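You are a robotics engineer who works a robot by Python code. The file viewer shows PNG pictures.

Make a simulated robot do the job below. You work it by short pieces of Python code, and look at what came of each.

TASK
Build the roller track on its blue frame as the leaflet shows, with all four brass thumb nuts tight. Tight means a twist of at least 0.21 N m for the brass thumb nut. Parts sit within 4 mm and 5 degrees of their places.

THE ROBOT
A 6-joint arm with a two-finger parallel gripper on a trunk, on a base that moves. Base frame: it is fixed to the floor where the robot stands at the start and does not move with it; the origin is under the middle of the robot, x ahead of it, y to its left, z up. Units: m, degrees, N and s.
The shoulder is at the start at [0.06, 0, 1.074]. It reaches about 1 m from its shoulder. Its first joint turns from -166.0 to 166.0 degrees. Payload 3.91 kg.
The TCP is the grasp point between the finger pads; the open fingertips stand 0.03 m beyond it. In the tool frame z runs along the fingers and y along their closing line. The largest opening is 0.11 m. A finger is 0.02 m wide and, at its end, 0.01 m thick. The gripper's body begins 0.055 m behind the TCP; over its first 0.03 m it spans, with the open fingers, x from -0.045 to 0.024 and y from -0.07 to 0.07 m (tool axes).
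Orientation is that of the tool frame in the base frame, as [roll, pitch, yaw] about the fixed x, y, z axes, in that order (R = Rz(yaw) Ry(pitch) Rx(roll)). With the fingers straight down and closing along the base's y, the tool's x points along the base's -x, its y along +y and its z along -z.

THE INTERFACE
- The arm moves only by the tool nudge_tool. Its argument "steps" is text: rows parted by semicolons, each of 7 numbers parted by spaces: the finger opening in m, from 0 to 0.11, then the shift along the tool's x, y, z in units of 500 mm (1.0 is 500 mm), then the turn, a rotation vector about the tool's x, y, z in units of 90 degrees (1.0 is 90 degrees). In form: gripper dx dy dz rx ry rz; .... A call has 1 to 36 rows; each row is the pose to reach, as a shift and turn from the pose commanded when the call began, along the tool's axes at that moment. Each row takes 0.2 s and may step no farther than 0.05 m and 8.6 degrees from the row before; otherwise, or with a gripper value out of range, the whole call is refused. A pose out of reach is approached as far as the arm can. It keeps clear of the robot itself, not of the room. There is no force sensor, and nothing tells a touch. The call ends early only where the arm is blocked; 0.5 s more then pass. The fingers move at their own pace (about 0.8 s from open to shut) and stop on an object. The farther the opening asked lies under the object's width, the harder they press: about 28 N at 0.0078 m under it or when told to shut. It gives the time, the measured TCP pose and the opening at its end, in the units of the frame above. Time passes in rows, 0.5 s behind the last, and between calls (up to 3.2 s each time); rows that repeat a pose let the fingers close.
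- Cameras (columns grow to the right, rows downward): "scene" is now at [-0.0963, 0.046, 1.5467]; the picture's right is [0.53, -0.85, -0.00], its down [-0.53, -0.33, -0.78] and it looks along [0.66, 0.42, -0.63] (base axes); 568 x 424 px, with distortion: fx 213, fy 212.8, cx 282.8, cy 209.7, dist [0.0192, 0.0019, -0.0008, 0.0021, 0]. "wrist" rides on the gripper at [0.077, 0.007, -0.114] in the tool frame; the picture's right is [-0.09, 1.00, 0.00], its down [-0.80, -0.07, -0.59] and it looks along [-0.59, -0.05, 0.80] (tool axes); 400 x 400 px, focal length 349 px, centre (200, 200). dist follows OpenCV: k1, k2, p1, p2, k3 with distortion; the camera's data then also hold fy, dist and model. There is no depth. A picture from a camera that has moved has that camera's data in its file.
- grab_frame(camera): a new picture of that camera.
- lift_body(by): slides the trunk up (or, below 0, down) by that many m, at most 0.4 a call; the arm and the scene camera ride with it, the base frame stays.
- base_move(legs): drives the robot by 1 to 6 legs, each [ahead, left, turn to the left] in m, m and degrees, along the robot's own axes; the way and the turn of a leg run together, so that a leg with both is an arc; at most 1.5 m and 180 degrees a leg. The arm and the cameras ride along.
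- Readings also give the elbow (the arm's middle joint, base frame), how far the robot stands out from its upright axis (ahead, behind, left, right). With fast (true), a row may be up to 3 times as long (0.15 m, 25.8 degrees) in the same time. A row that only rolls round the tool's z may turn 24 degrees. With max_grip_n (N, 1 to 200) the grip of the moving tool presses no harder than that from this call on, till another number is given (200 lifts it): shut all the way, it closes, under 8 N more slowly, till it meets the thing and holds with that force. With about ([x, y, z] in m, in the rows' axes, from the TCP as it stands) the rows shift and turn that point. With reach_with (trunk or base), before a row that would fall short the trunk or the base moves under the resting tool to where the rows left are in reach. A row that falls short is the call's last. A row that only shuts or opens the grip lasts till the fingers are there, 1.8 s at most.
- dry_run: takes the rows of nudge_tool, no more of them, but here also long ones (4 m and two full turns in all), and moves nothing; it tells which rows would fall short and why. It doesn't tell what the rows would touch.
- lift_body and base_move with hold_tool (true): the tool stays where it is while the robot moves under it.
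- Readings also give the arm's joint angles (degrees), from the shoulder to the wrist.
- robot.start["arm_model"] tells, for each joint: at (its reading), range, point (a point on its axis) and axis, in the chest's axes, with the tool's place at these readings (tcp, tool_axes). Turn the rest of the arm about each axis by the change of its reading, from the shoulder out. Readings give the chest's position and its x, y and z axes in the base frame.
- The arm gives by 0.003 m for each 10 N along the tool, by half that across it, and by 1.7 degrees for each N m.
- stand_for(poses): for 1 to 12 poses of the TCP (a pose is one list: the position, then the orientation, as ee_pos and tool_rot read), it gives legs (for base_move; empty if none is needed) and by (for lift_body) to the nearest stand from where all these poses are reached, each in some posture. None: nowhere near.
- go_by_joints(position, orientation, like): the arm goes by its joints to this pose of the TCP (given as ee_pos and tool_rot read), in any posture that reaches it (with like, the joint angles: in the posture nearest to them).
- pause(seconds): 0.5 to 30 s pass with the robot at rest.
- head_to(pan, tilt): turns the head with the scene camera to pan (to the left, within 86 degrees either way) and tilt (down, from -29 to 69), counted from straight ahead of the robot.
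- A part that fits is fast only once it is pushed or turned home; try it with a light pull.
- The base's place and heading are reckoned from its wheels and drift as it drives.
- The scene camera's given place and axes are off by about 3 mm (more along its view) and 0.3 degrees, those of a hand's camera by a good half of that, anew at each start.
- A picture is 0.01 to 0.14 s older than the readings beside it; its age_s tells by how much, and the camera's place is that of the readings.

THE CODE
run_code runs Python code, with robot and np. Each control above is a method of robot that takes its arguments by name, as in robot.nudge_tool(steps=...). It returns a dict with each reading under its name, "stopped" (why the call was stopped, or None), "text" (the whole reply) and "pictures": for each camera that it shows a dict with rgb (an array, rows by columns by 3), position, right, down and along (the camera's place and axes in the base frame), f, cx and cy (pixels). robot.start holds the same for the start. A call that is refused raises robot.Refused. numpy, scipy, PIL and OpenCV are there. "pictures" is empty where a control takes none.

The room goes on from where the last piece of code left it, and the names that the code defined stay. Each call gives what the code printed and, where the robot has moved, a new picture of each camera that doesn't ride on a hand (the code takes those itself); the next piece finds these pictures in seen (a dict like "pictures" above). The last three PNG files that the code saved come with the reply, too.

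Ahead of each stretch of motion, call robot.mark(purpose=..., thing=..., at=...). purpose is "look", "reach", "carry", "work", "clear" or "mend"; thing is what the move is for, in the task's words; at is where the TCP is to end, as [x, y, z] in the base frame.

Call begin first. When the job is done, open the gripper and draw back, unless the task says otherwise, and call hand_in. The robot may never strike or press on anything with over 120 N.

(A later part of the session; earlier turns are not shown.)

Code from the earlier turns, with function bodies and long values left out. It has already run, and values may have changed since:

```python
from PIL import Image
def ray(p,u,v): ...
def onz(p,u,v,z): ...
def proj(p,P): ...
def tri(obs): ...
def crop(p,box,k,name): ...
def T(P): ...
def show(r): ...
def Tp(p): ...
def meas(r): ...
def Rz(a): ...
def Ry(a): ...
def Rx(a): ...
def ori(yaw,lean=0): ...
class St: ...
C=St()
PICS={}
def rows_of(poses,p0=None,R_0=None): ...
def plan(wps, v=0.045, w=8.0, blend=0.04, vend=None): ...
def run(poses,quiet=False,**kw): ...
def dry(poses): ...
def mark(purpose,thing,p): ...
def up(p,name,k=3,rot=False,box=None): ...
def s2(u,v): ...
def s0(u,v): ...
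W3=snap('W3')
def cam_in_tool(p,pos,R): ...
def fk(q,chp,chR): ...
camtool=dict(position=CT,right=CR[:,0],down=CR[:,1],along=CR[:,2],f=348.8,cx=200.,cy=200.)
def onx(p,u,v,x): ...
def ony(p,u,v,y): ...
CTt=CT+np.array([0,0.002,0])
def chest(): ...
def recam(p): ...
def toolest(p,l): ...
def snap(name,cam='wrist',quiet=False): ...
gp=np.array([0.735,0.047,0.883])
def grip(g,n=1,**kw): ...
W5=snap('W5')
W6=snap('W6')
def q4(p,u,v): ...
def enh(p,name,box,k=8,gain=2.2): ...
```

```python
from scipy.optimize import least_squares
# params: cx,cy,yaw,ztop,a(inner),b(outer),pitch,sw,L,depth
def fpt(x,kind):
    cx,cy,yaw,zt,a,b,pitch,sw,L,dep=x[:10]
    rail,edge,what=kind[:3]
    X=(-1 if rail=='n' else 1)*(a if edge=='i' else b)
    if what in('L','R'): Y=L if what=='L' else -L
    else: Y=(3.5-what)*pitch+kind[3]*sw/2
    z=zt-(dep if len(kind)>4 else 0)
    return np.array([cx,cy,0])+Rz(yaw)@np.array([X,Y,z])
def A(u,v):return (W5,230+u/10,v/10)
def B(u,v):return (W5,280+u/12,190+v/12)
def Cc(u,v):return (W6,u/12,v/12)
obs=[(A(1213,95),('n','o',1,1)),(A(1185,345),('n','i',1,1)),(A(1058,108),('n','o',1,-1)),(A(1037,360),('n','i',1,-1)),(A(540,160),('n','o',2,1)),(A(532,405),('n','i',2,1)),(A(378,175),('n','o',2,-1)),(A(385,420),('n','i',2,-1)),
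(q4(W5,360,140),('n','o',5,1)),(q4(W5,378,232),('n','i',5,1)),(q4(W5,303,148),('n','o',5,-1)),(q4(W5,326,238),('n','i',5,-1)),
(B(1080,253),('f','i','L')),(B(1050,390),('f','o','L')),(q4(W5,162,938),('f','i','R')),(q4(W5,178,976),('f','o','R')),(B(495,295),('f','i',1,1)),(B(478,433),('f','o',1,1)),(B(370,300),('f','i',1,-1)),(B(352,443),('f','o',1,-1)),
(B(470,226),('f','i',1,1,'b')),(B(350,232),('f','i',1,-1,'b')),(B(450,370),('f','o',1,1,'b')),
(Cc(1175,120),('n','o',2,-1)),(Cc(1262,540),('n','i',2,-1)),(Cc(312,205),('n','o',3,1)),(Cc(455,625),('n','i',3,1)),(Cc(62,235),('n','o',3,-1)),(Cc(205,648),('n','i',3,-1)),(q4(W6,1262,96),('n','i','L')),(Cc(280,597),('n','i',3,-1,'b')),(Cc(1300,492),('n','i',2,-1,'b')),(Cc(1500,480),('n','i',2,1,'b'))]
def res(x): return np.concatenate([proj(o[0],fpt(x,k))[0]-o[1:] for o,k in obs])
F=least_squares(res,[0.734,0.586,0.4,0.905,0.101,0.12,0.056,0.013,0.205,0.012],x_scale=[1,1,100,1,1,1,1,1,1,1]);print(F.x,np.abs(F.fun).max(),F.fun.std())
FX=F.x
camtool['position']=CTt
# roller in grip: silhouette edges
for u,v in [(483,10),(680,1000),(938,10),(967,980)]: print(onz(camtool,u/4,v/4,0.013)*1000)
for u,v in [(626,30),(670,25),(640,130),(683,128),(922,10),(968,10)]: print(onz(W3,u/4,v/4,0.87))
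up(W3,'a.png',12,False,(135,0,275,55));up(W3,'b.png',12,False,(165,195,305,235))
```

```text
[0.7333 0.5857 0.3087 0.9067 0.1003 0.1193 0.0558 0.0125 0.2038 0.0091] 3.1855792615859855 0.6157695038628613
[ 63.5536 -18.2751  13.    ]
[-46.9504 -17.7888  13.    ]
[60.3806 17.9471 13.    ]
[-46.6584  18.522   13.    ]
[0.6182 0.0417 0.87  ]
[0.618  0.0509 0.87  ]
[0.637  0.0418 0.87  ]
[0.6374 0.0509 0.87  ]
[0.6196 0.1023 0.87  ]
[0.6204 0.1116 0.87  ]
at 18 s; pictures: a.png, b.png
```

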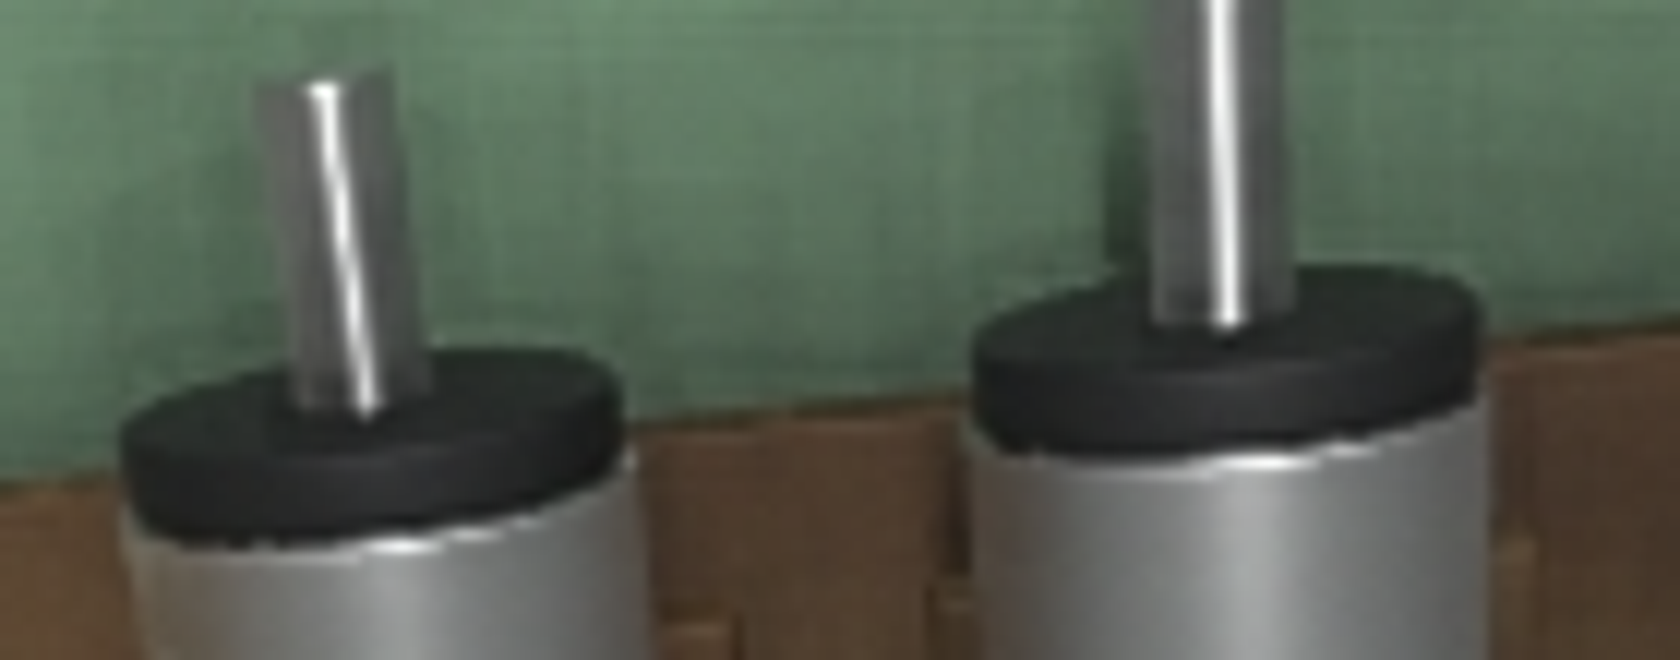

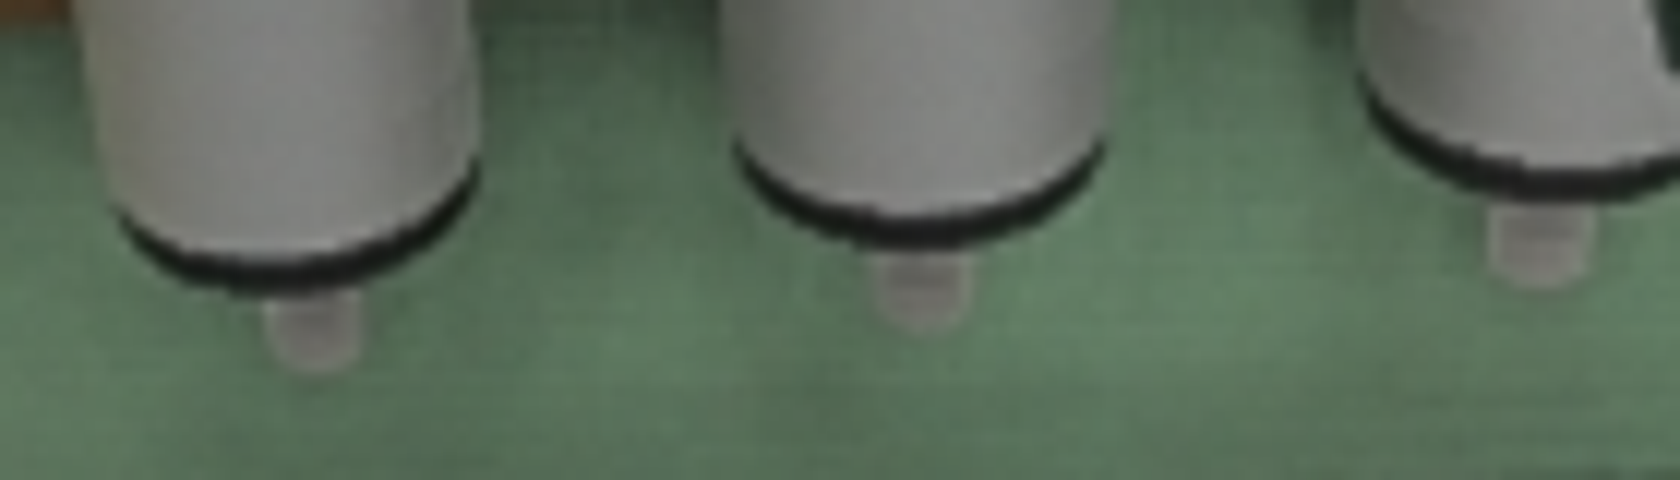

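```python
for u,v,z in [(165+280/12,195+297/12,0.8875),(165+915/12,195+252/12,0.8875),(165+1560/12,195+205/12,0.8875),(135+375/12,460/12,0.8875),(135+1225/12,378/12,0.8875),(135+365/12,348/12+2,0.87)]: print(onz(W3,u,v,z))
def slot(k,z): return np.array([FX[0],FX[1],0])+Rz(FX[2])@np.array([0,(3.5-k)*FX[6],z])
print([slot(k,0) for k in range(1,7)])
tp=slot(1,0.945)+[0.0008,-0.0006,0]
run(plan([(tp+[0,0,0.03],ori(0.25),0.024),(tp,ori(0.25),0.024,0.02)]))
W7=snap('W7');up(W7,'a.png',3,False,(0,0,400,260))
S=snap('S7','scene');up(S,'b.png',10,False,(200,180,320,270))
```

```text
[0.8303 0.0465 0.8875]
[0.8296 0.1066 0.8875]
[0.8288 0.1665 0.8875]
[0.6386 0.0483 0.8875]
[0.6383 0.1058 0.8875]
[0.6362 0.0465 0.87  ]
[array([0.7326, 0.7251, 0.    ]), array([0.7329, 0.6694, 0.    ]), array([0.7332, 0.6136, 0.    ]), array([0.7335, 0.5578, 0.    ]), array([0.7338, 0.5021, 0.    ]), array([0.7341, 0.4463, 0.    ])]
t 19.7 stop None cmd [0.7334 0.7245 0.945 ] err mm [-3.5372  1.117   0.4   ] deg [-0.    0.1  -0.12] w 0.0366 J [-82.5, 45.3, 0.0, 82.5, 0.1, 52.2, 47.1] chz 1.0734
W7 tool-cmd mm [-2.4466  0.3152  0.6307] deg [-0.05  0.09 -0.18] | parts [array([-3.5,  1.1,  0.4]), array([-2.3, -0.7,  0.8]), array([-1.5,  0.6,  0.7])]
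at 20 s; pictures: scene, a.png, b.png
```

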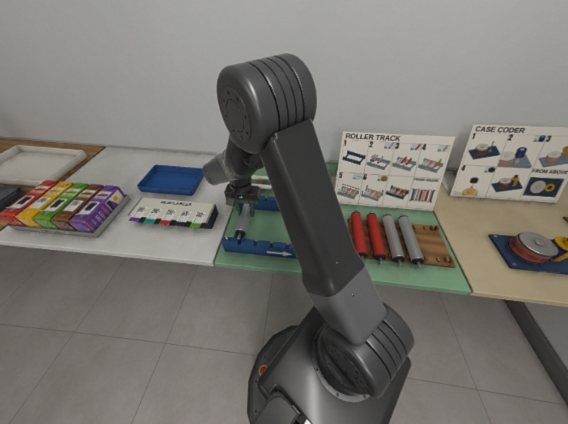

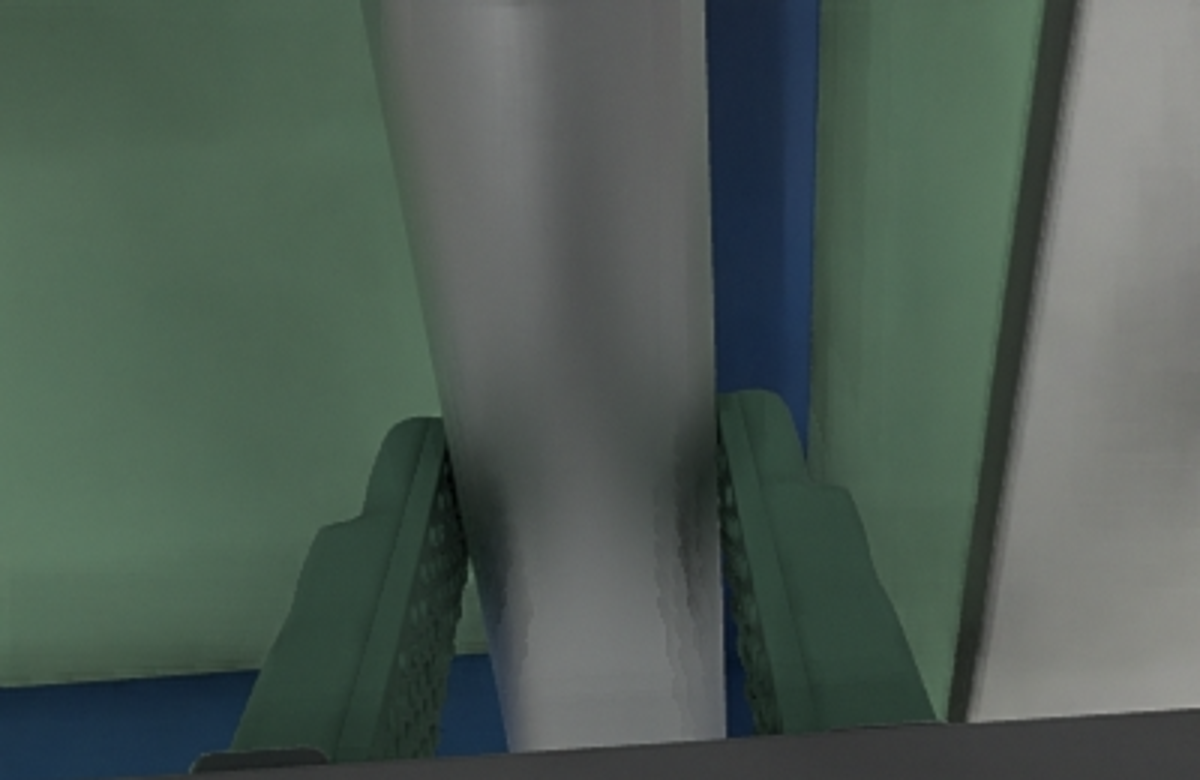

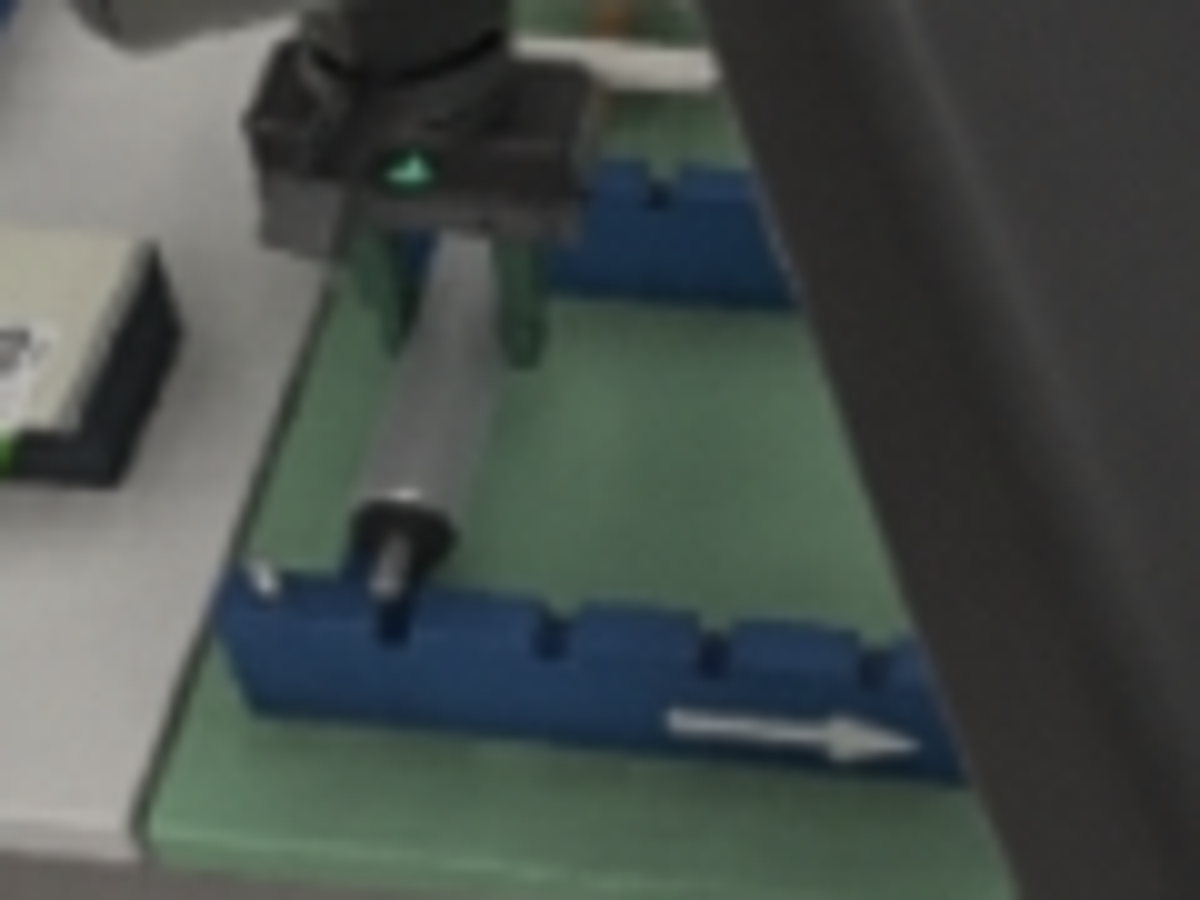

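```python
for z in (0.834,0.838):
    print(z,[onz(p,u/k,v/k,z)[:2] for p,u,v,k in [(W5,1165,738,4),(W5,1405,722,4),(W6,0,940,4),(W6,650,895,4),(W7,0,687,3),(W7,485,655,3)]])
for z in (0.845,0.85):
    print(z,[onz(p,u/k,v/k,z)[:2] for p,u,v,k in [(W5,1455,135,4),(W5,1357,738,4),(W6,1068,125,4),(W6,1058,540,4),(W7,820,0,3),(W7,808,450,3)]])
```

```text
0.834 [array([0.837 , 0.7117]), array([0.8373, 0.7933]), array([0.8385, 0.4708]), array([0.8377, 0.6605]), array([0.8362, 0.5453]), array([0.8364, 0.6851])]
0.838 [array([0.8342, 0.7107]), array([0.8345, 0.7915]), array([0.8352, 0.4742]), array([0.8343, 0.6613]), array([0.833 , 0.5486]), array([0.8332, 0.686 ])]
0.845 [array([0.6474, 0.7703]), array([0.8348, 0.7732]), array([0.6457, 0.7705]), array([0.7321, 0.7706]), array([0.6823, 0.7702]), array([0.7733, 0.771 ])]
0.85 [array([0.6462, 0.7682]), array([0.8313, 0.7711]), array([0.6447, 0.7697]), array([0.7296, 0.7698]), array([0.6816, 0.7694]), array([0.7706, 0.7701])]
at 20 s; pictures: none, as the robot has not moved
```

```python
tp=C.p+[0.0018,0.0003,0]
run(plan([(tp+[0,0,-0.006],ori(0.42),0.024,0.008),(np.r_[tp[:2],0.9145],ori(0.42),0.024,0.008)],blend=0.003))
W8=snap('W8');up(W8,'a.png',3,False,(0,0,400,260))
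S=snap('S8','scene');up(S,'b.png',10,False,(200,180,320,270))
def rollerin(p):
    # silhouette columns of the held roller on two rows
    g=p['rgb'].astype(float).mean(2)
    return [[round(float(a+np.argmax(np.abs(np.diff(p['rgb'][v-2:v+3,a:b].astype(float).mean(0),axis=0)).sum(1)))+1,1) for a,b in rr] for v,rr in ((10,((112,135),(225,245))),(240,((160,178),(232,250))))]
print(rollerin(W7),rollerin(W8))
```

```text
t 20.9 stop None cmd [0.7352 0.7248 0.9145] err mm [-2.6189  1.4009  3.9   ] deg [-0.2   0.6  -0.19] w 0.037 J [-82.3, 48.3, 0.0, 82.4, 0.4, 49.6, 46.5] chz 1.0733
W8 tool-cmd mm [-2.4206  0.4556  3.6626] deg [-0.18  0.5  -0.12] | parts [array([-2.6,  1.4,  3.9]), array([-1.8,  0.1,  3.9]), array([-2.8, -0.1,  3.2])]
[[122.0, 235.0], [168.0, 242.0]] [[127.0, 236.0], [167.0, 242.0]]
at 21 s; pictures: scene, a.png, b.png
```

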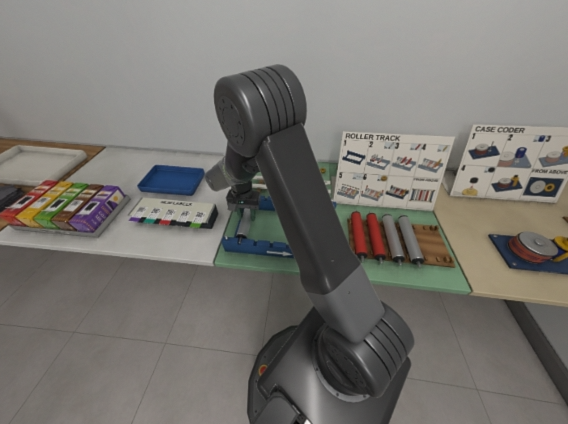

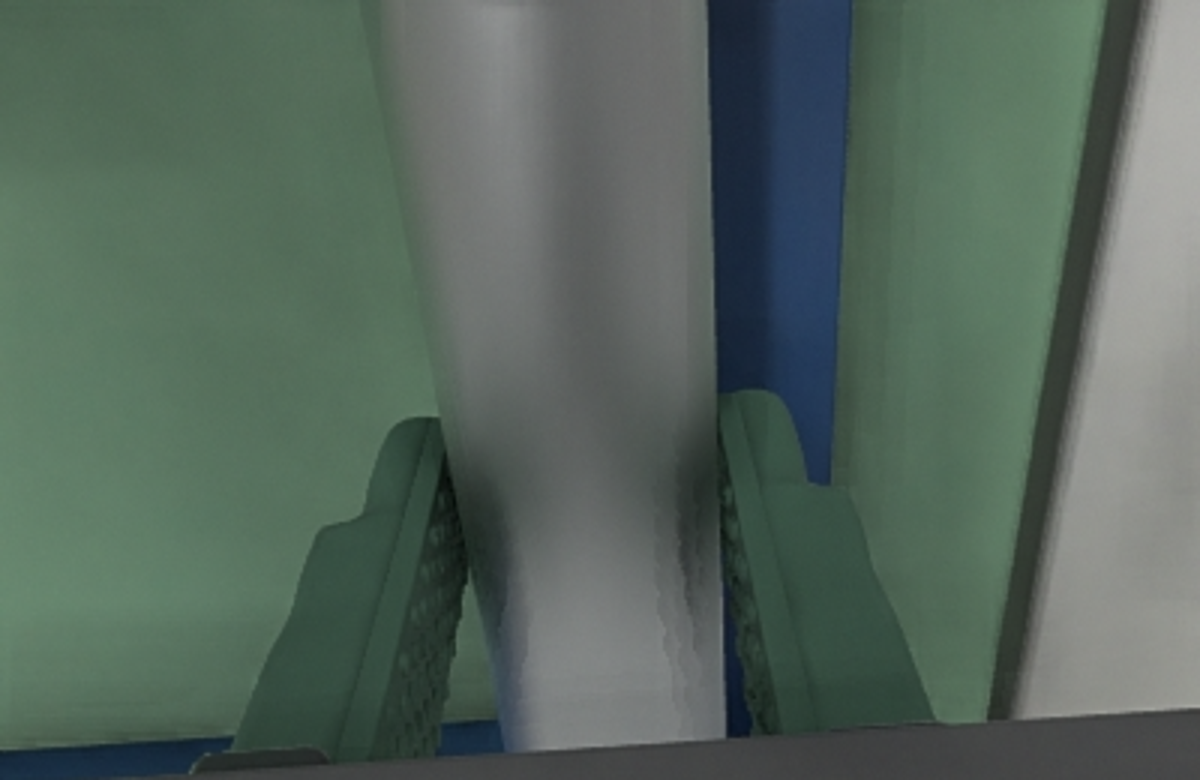

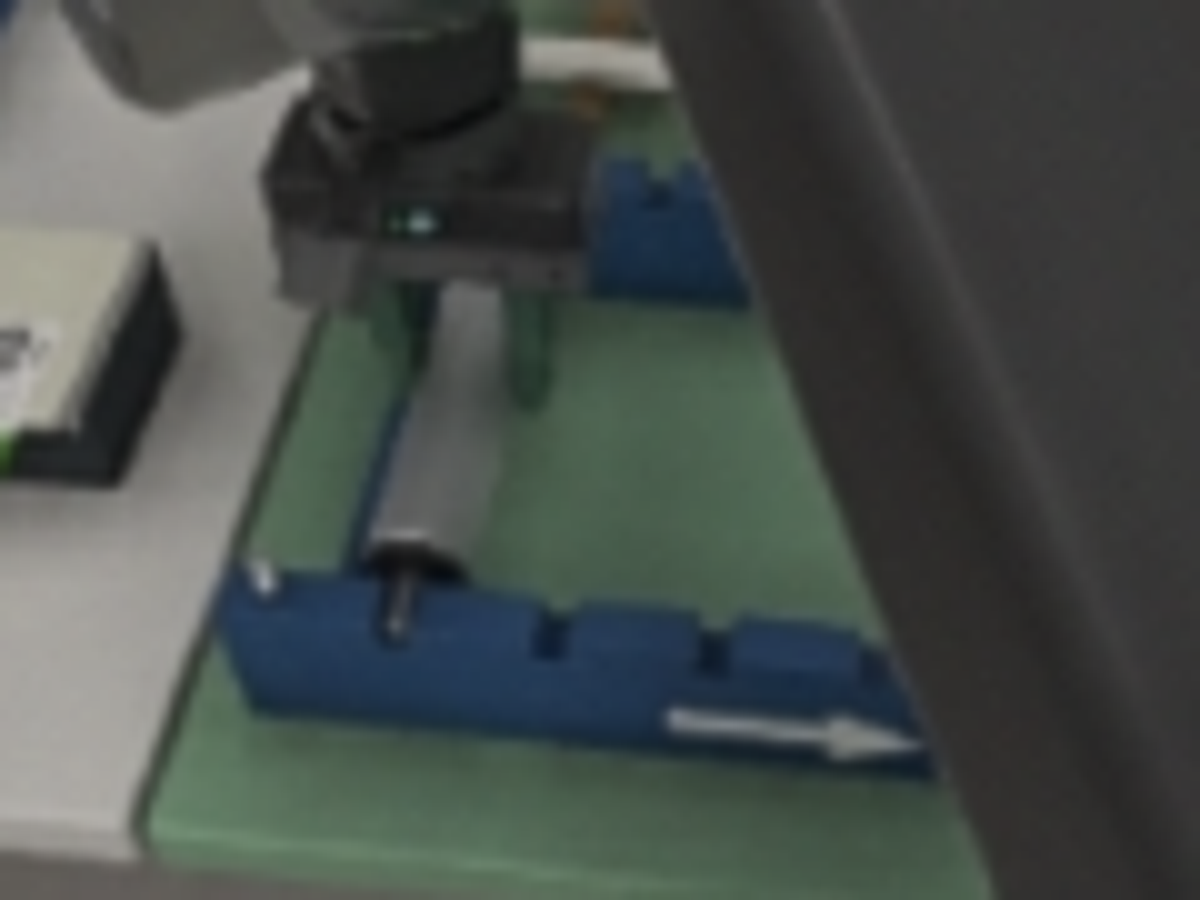

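```python
def edge_u(p,v,u0,hw=5,n=2):
    a=p['rgb'][v-n:v+n+1,int(u0)-hw:int(u0)+hw+1].astype(float).mean(0)
    c0,c1=a[:2].mean(0),a[-2:].mean(0)
    g=np.linalg.norm(np.diff(a,axis=0),axis=1);i=np.argmax(g);lo,hi=max(i-2,0),min(i+3,len(g));w=g[lo:hi]**2
    return int(u0)-hw+1+(w*np.arange(lo,hi)).sum()/w.sum()
for nm in('W5','W6','W7','W8'):
    p=PICS[nm]
    print(nm,[round(edge_u(p,v,121+v*0.195),1) for v in (10,50,90,130,205,230)],[round(edge_u(p,v,235+v*0.03),1) for v in (10,50,90,120,215,235)])
a=np.hstack([W7['rgb'][:255,100:270],W8['rgb'][:255,100:270]]);enh(dict(rgb=a),'a.png',None,4,1.6)
S=PICS['S8'];
print(onx(S,200+39.6,180+62.8,0.6165),onx(PICS['S7'],200+38.7,180+58.6,0.6145), proj(S,[[0.6165,0.7245,0.902],[0.6165,0.7245,0.911],[0.6135,0.6688,0.8976]]))
```

```text
W5 [np.float64(122.0), np.float64(129.8), np.float64(138.0), np.float64(146.0), np.float64(160.8), np.float64(165.7)] [np.float64(235.0), np.float64(236.2), np.float64(237.3), np.float64(237.9), np.float64(241.0), np.float64(242.0)]
W6 [np.float64(121.8), np.float64(129.9), np.float64(138.1), np.float64(146.0), np.float64(161.2), np.float64(165.8)] [np.float64(235.0), np.float64(236.3), np.float64(237.4), np.float64(238.2), np.float64(241.1), np.float64(242.0)]
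W7 [np.float64(122.0), np.float64(130.0), np.float64(138.0), np.float64(146.0), np.float64(161.0), np.float64(166.0)] [np.float64(235.0), np.float64(236.2), np.float64(237.5), np.float64(238.2), np.float64(241.1), np.float64(242.0)]
W8 [np.float64(126.9), np.float64(134.3), np.float64(137.3), np.float64(145.0), np.float64(160.2), np.float64(169.1)] [np.float64(236.0), np.float64(237.0), np.float64(238.0), np.float64(238.9), np.float64(241.0), np.float64(242.0)]
[0.6165 0.7269 0.8916] [0.6145 0.7249 0.9218] [[239.8007 241.2381]
 [239.417  239.7957]
 [255.3193 244.2347]]
at 21 s; pictures: a.png
```

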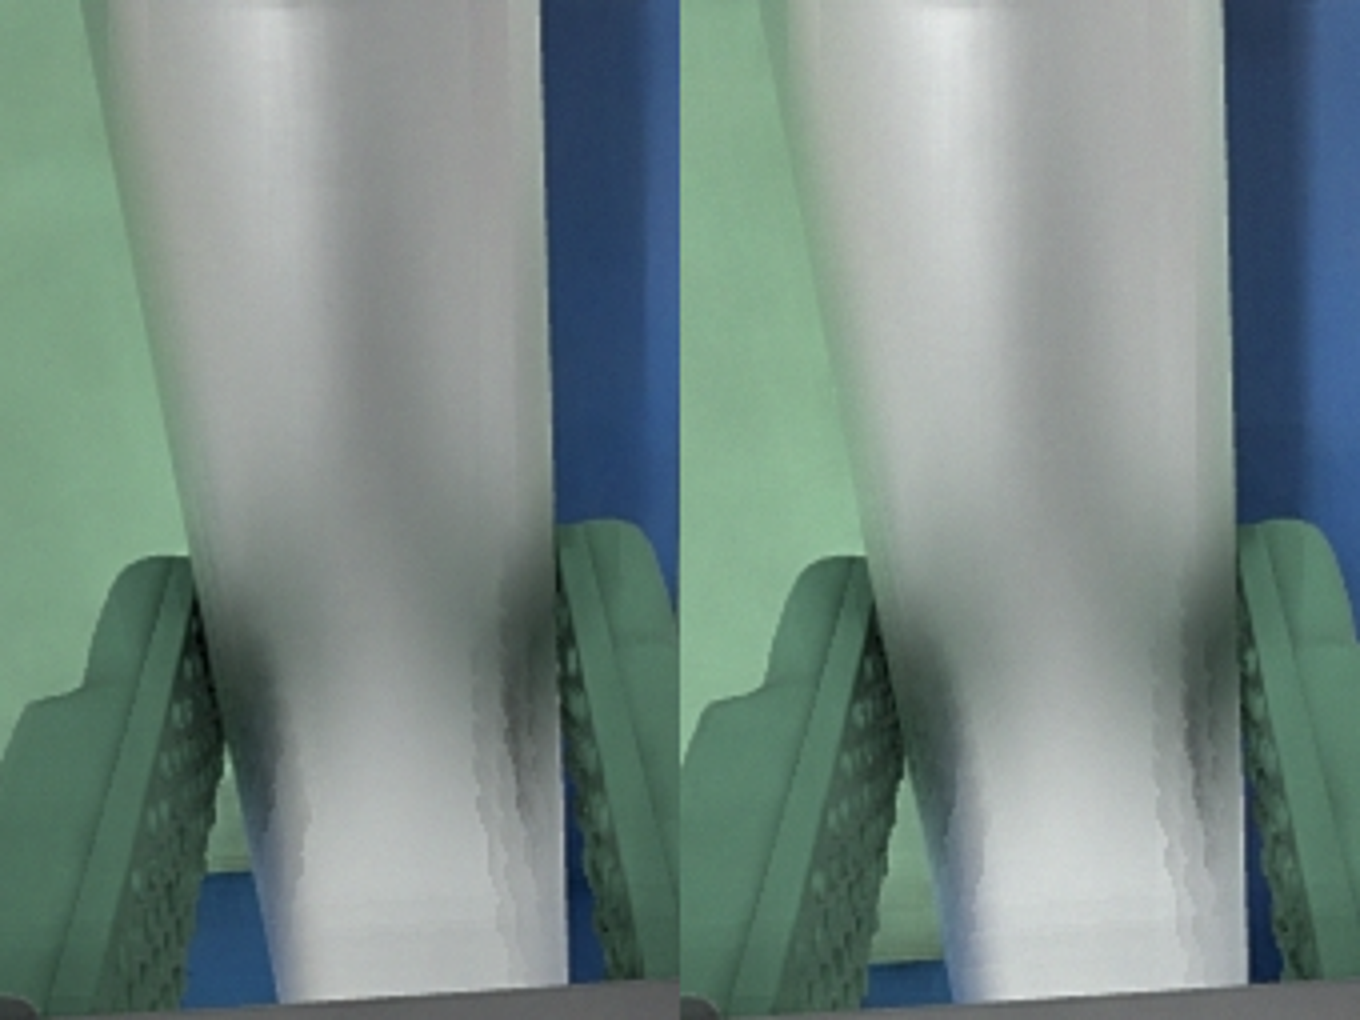

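```python
def release(thing,g,dz=0.0):
    mark('clear',thing,C.p+[0,0,0.05])
    run([(C.p+[0,0,dz],C.R.copy(),g)]*2,quiet=True)
def to_rack(thing,gp,g=0.052):
    mark('reach',thing,gp)
    p=C.p.copy()
    run(plan([(p+[0,0,0.06],ori(0.3),C.g,0.03),((p+gp)/2*[1,1,0]+[0,0,1.01],ori(0.3),g),(gp+[0,0,0.085],ori(0.2),g),(gp,ori(0.2),g,0.028)],blend=0.045))
release('grey roller',0.047,0.002)
gp=np.array([0.7342,0.1083,0.883])
to_rack('grey roller',gp)
W9=snap('W9');up(W9,'a.png',3,False,(0,0,400,260))
S=snap('S9','scene');up(S,'b.png',10,False,(210,180,350,270))
```

```text
t 26.8 stop None cmd [0.7342 0.1083 0.883 ] err mm [-0.8052  0.715   1.    ] deg [-0.2  -0.    0.33] w 0.0509 J [-8.9, 48.5, 0.0, 91.2, -0.2, 40.2, -26.6] chz 1.0742
W9 tool-cmd mm [-0.6898  0.4419  0.841 ] deg [-0.17 -0.02  0.22] | parts [array([-0.8,  0.7,  1. ]), array([-1.7,  0.7,  1.3]), array([ 0.4, -0.1,  0.2])]
at 27 s; pictures: scene, a.png, b.png
```

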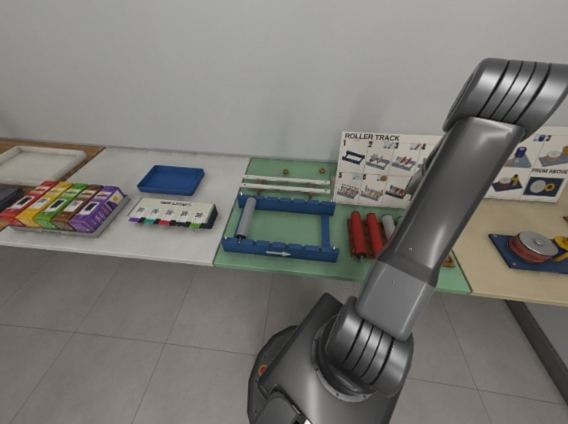

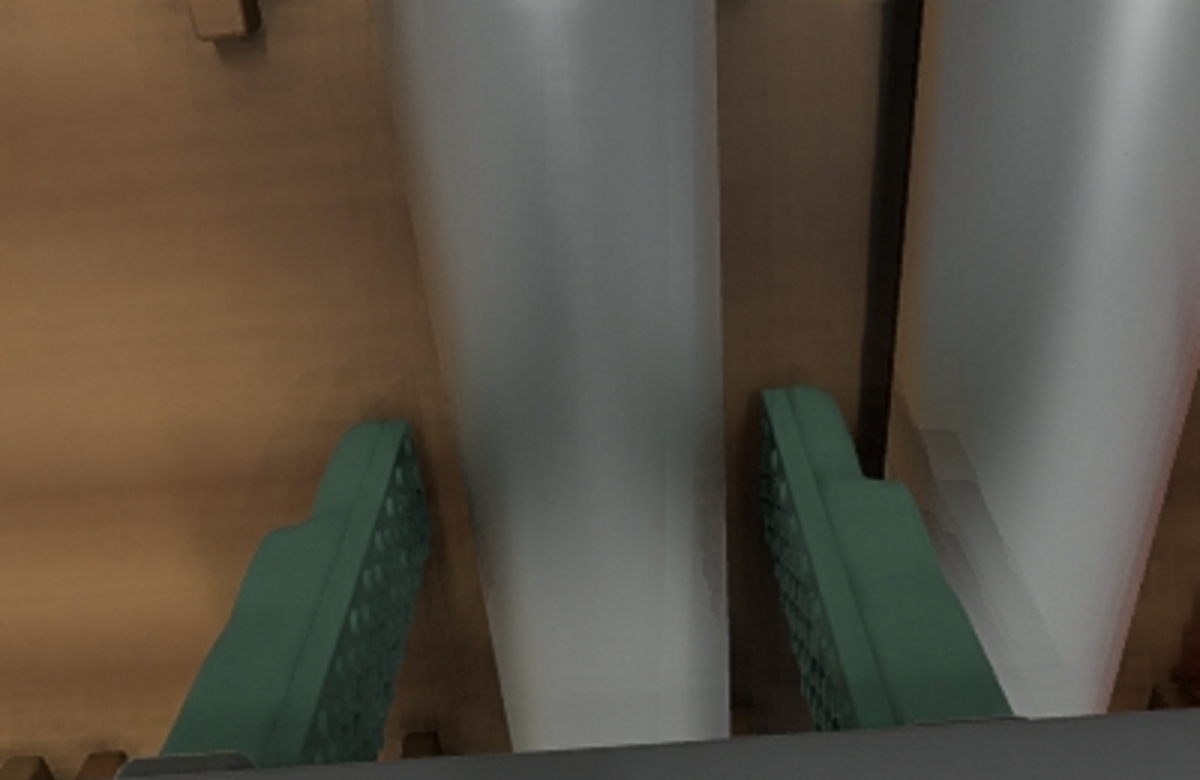

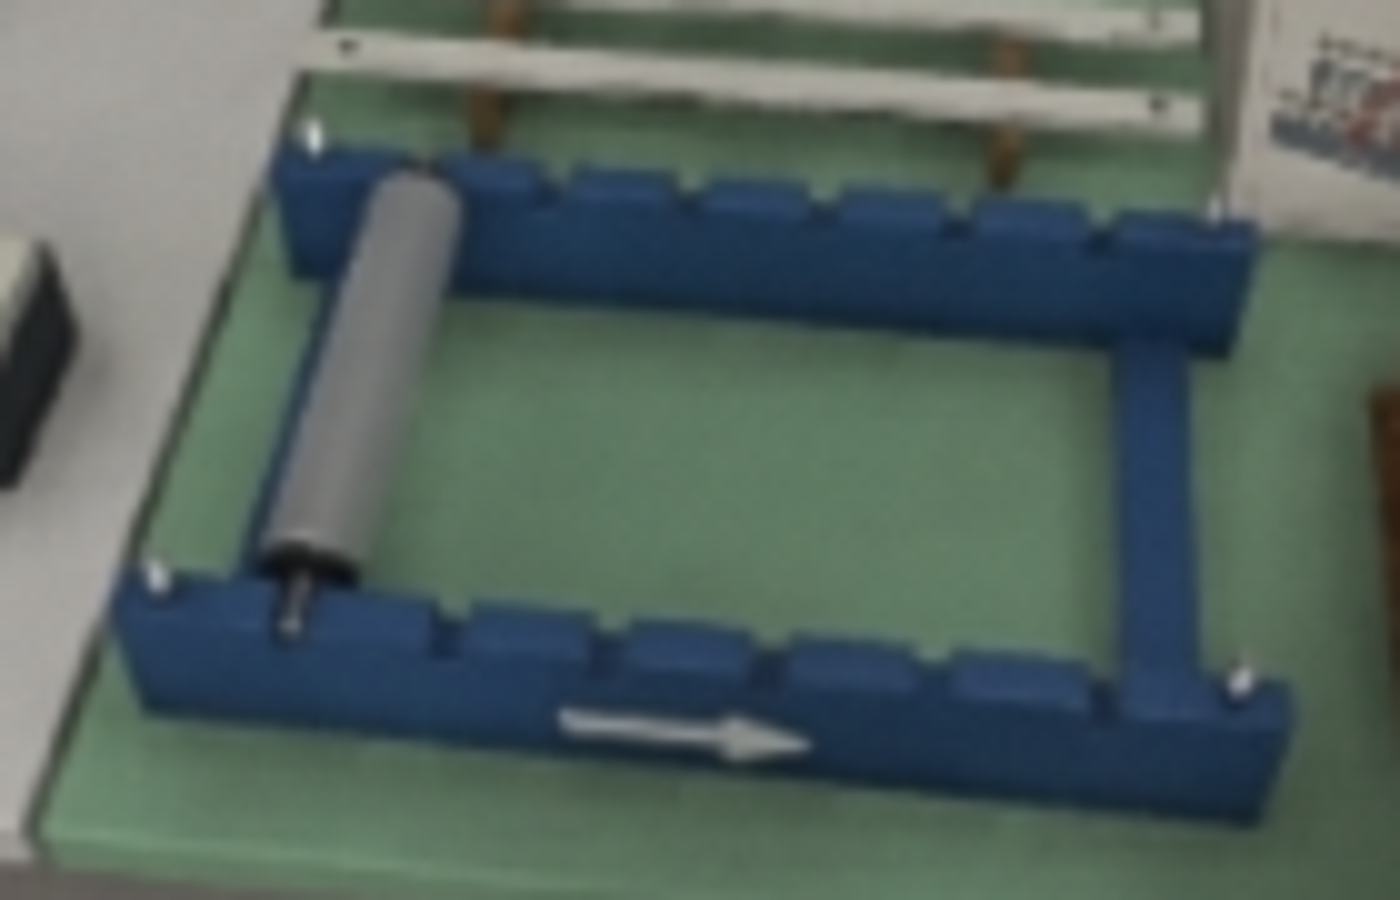

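```python
def carry_roller(thing,k,zh=0.946,dx=0.0012):
    grip(0.024)
    tp=slot(k,zh)+[dx,0,0];mark('carry',thing,slot(k,0.918));p=C.p.copy()
    zt=max(0.995,zh)
    w=[(p+[0,0,0.10],ori(0.3),0.024,0.032),(np.r_[(p+tp)[:2]/2,zt+0.012],ori(0.3),0.024),(np.r_[tp[:2],zt],ori(0.3),0.024)]
    if zh<zt: w.append((tp,ori(0.3),0.024,0.02))
    run(plan(w,blend=0.04))
carry_roller('grey roller',2,1.03)
W10=snap('W10');up(W10,'a.png',4,False,(0,0,400,260))
from PIL import ImageDraw
def overlay(p,name,pts,k=4,box=(0,0,400,260),gain=1.5,lines=()):
    a=np.clip(p['rgb'].astype(float)*gain,0,255).astype(np.uint8);im=Image.fromarray(a).crop(box);im=im.resize((im.width*k,im.height*k),Image.BICUBIC);d=ImageDraw.Draw(im)
    if len(pts):
      for u,v in (proj(p,pts)-box[:2])*k: d.ellipse((u-2,v-2,u+2,v+2),fill=(255,255,0))
    for L in lines: d.line([tuple(x) for x in (proj(p,L)-box[:2])*k],fill=(255,0,255),width=1)
    im.save(name)
def framepts(): return [fpt(FX,(r_,e,k,sg)) for r_ in'nf' for e in'io' for k in range(1,7) for sg in(1,-1)]+[fpt(FX,(r_,e,w_)) for r_ in'nf' for e in'io' for w_ in'LR']
overlay(W10,'a.png',framepts())
```

```text
t 27.6 stop None cmd [0.7342 0.1083 0.883 ] err mm [-1.7819  0.2955  0.1   ] deg [-0.    0.1   0.13] w 0.0371 J [-9.0, 48.4, 0.0, 91.3, -0.2, 40.2, -26.4] chz 1.0742
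t 32.1 stop None cmd [0.7341 0.6694 1.03  ] err mm [-1.2525  0.2044  0.    ] deg [-0.2   0.2   0.03] w 0.0371 J [-78.1, 34.5, 0.0, 84.7, -0.1, 60.8, 42.5] chz 1.0749
W10 tool-cmd mm [-0.5495  0.4066  0.9933] deg [-0.18  0.07  0.08] | parts [array([-1.3,  0.2,  0. ]), array([-1.1,  0.4,  2.1]), array([0.7, 0.6, 0.9])]
at 32 s; pictures: scene, a.png
```

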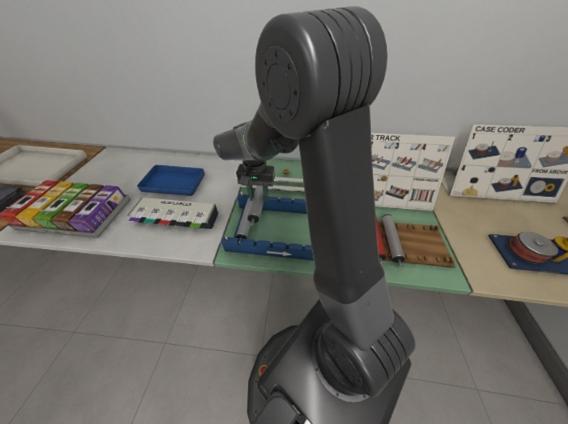

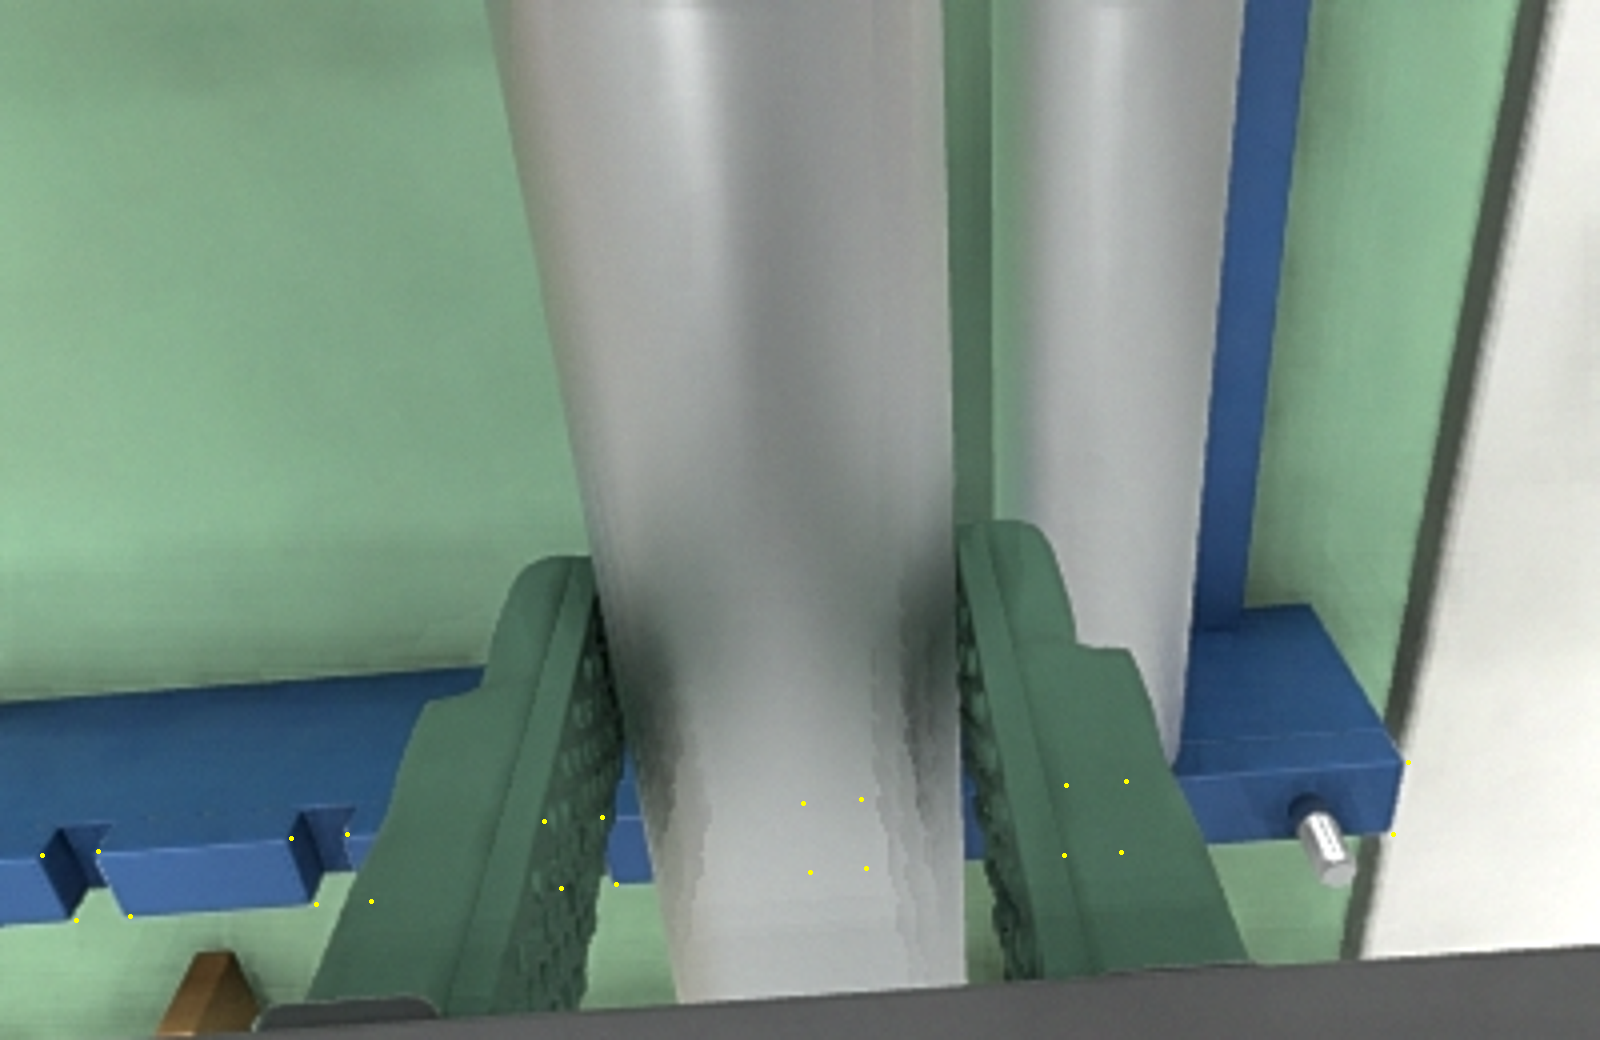

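```python
def lower(dx=0,dy=0,yaw=0.3,z=0.918):
    tp=C.p+[dx,dy,0];w=[]
    if tp[2]>0.96: w.append((np.r_[tp[:2],0.945],ori(yaw),0.024,0.03))
    else: w.append((tp-[0,0,0.005],ori(yaw),0.024,0.009))
    w.append((np.r_[tp[:2],z],ori(yaw),0.024,0.009))
    run(plan(w,blend=0.004))
lower(0.0002,-0.0006,0.25)
W11=snap('W11');up(W11,'a.png',2,False,(0,0,400,260))
S=snap('S11','scene');up(S,'b.png',10,False,(210,180,350,270))
print([round(float(edge_u(W11,v,235+v*0.03)),1) for v in (10,50,90,120,215,235)],[round(float(edge_u(W11,v,121+v*0.195)),1) for v in (90,130,205)])
```

```text
t 33.8 stop None cmd [0.7343 0.6688 0.918 ] err mm [-0.9816  2.0202  3.1   ] deg [-0.3   0.4   0.08] w 0.0368 J [-78.0, 45.2, 0.0, 89.0, 0.3, 46.2, 42.2] chz 1.0748
W11 tool-cmd mm [-1.332   0.9586  2.0776] deg [-0.23  0.42  0.07] | parts [array([-1. ,  2. ,  3.1]), array([-2.2,  0.5,  1.9]), array([-0.8,  0.4,  1.3])]
[235.6, 236.8, 237.9, 238.5, 241.0, 241.8] [138.0, 150.4, 161.4]
at 34 s; pictures: scene, a.png, b.png
```

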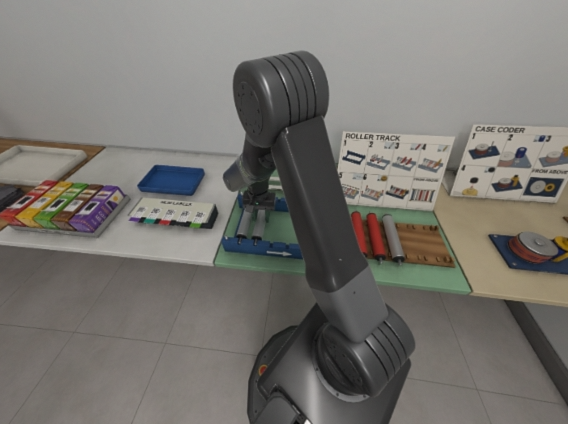

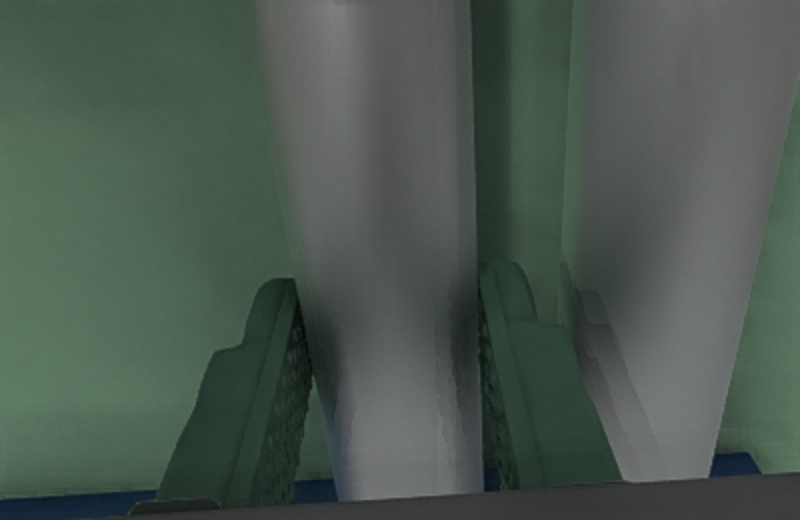

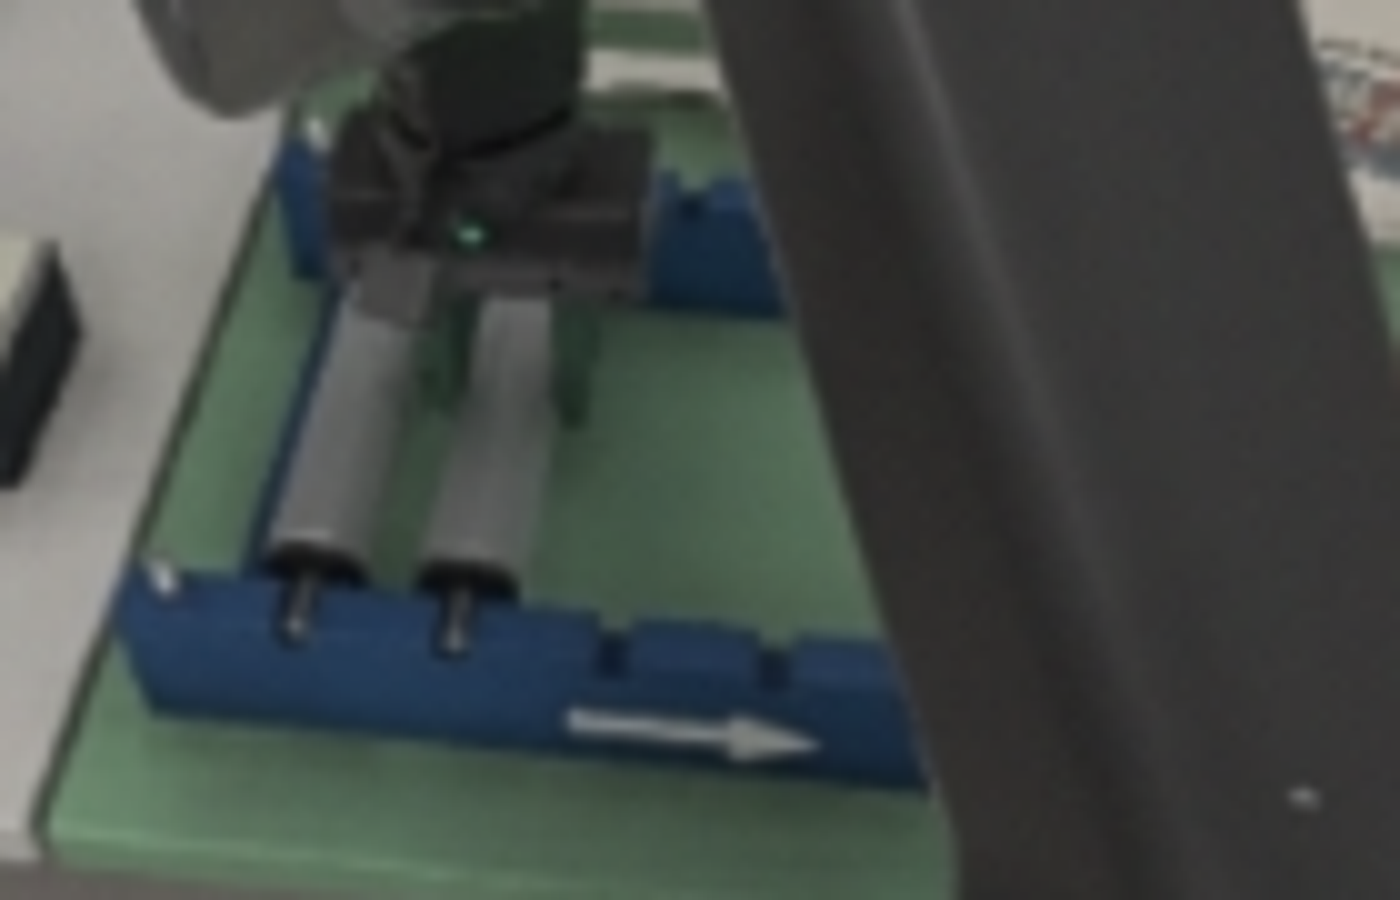

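```python
release('grey roller',0.046,0.001)
gp=np.array([0.7342,0.1690,0.883])
to_rack('grey roller',gp)
W12=snap('W12');up(W12,'a.png',2,False,(0,0,400,260))
e=[edge_u(W12,v,238+v*0.02) for v in (10,50,90)];print(e)
assert abs(np.mean(e)-239.5)<6
carry_roller('grey roller',4,0.946,0.0016)
W13=snap('W13');overlay(W13,'b.png',framepts(),2)
```

```text
t 39.5 stop None cmd [0.7342 0.169  0.883 ] err mm [-0.9967  0.0815  1.6   ] deg [0.1  0.   0.23] w 0.0516 J [-15.7, 46.3, 0.0, 96.7, 0.2, 37.0, -20.2] chz 1.0741
W12 tool-cmd mm [-0.8109  0.2875  0.8542] deg [ 0.07 -0.02  0.25] | parts [array([-1. ,  0.1,  1.6]), array([-1.2,  1.2,  1.4]), array([-0.2, -0.4, -0.5])]
[np.float64(234.90252626872345), np.float64(235.0506737207572), np.float64(235.0633414006958)]
t 40.3 stop None cmd [0.7342 0.169  0.883 ] err mm [-0.3963  1.5679 -0.2   ] deg [0.4  0.2  0.33] w 0.037 J [-15.7, 46.4, 0.0, 96.7, 0.5, 37.1, -20.4] chz 1.074
t 44.0 stop None cmd [0.7351 0.5578 0.946 ] err mm [-2.2174  1.31   -0.2   ] deg [0.2  0.1  0.13] w 0.037 J [-67.1, 37.5, 0.0, 98.3, 0.2, 44.1, 31.3] chz 1.0734
W13 tool-cmd mm [-1.1767  1.3596  0.1764] deg [0.12 0.07 0.15] | parts [array([-2.2,  1.3, -0.2]), array([-1.8,  1. ,  1. ]), array([ 0.4,  1.8, -0.3])]
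at 44 s; pictures: scene, a.png, b.png
```

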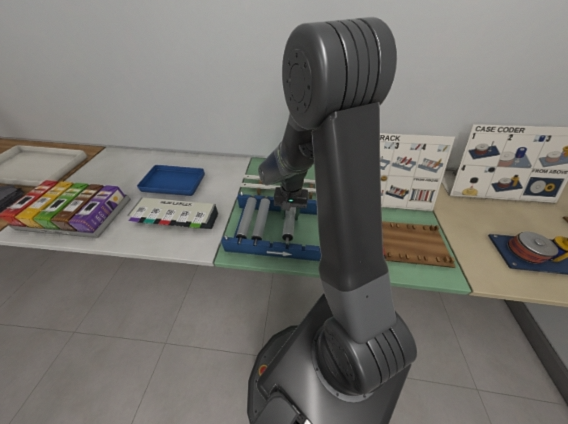

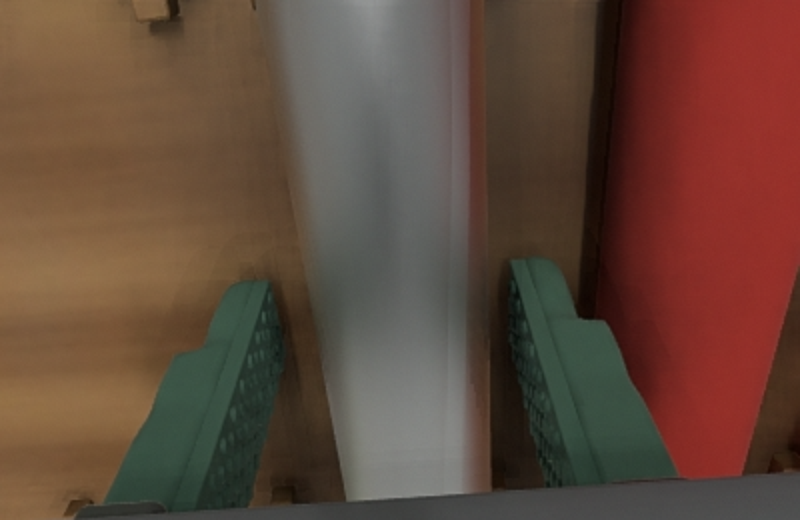

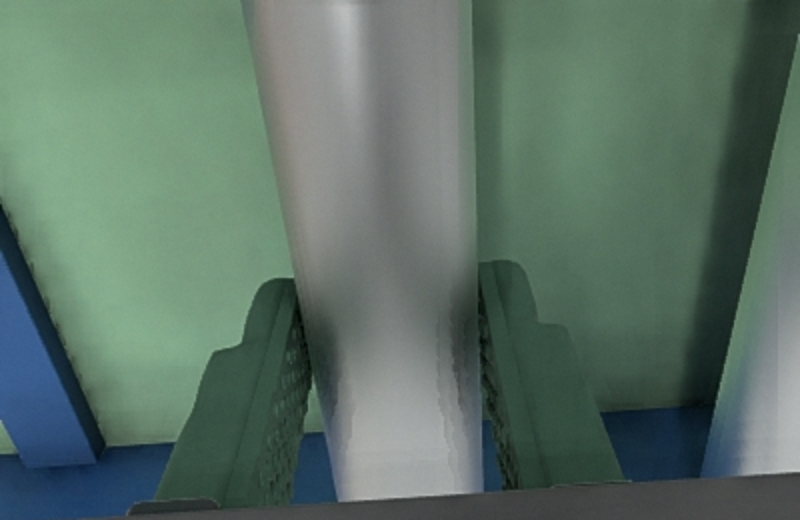

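```python
lower(-0.001,-0.0013,0.2,0.919)
W14=snap('W14');up(W14,'a.png',2,False,(0,0,400,260))
S=snap('S14','scene');up(S,'b.png',10,False,(210,180,350,270))
print([round(float(edge_u(W14,v,235+v*0.03)),1) for v in (10,50,90,120,215,235)])
```

```text
t 45.2 stop None cmd [0.7341 0.5565 0.919 ] err mm [-2.0923  1.4766  0.5   ] deg [0.2  0.1  0.23] w 0.037 J [-67.0, 40.5, 0.0, 99.4, 0.2, 40.0, 31.2] chz 1.0733
W14 tool-cmd mm [-1.9799  0.7853  0.8852] deg [0.11 0.05 0.22] | parts [array([-2.1,  1.5,  0.5]), array([-2.5,  0.3,  1.2]), array([-1.3,  0.6,  0.9])]
[236.0, 237.0, 238.0, 238.3, 246.0, 241.4]
at 45 s; pictures: scene, a.png, b.png
```

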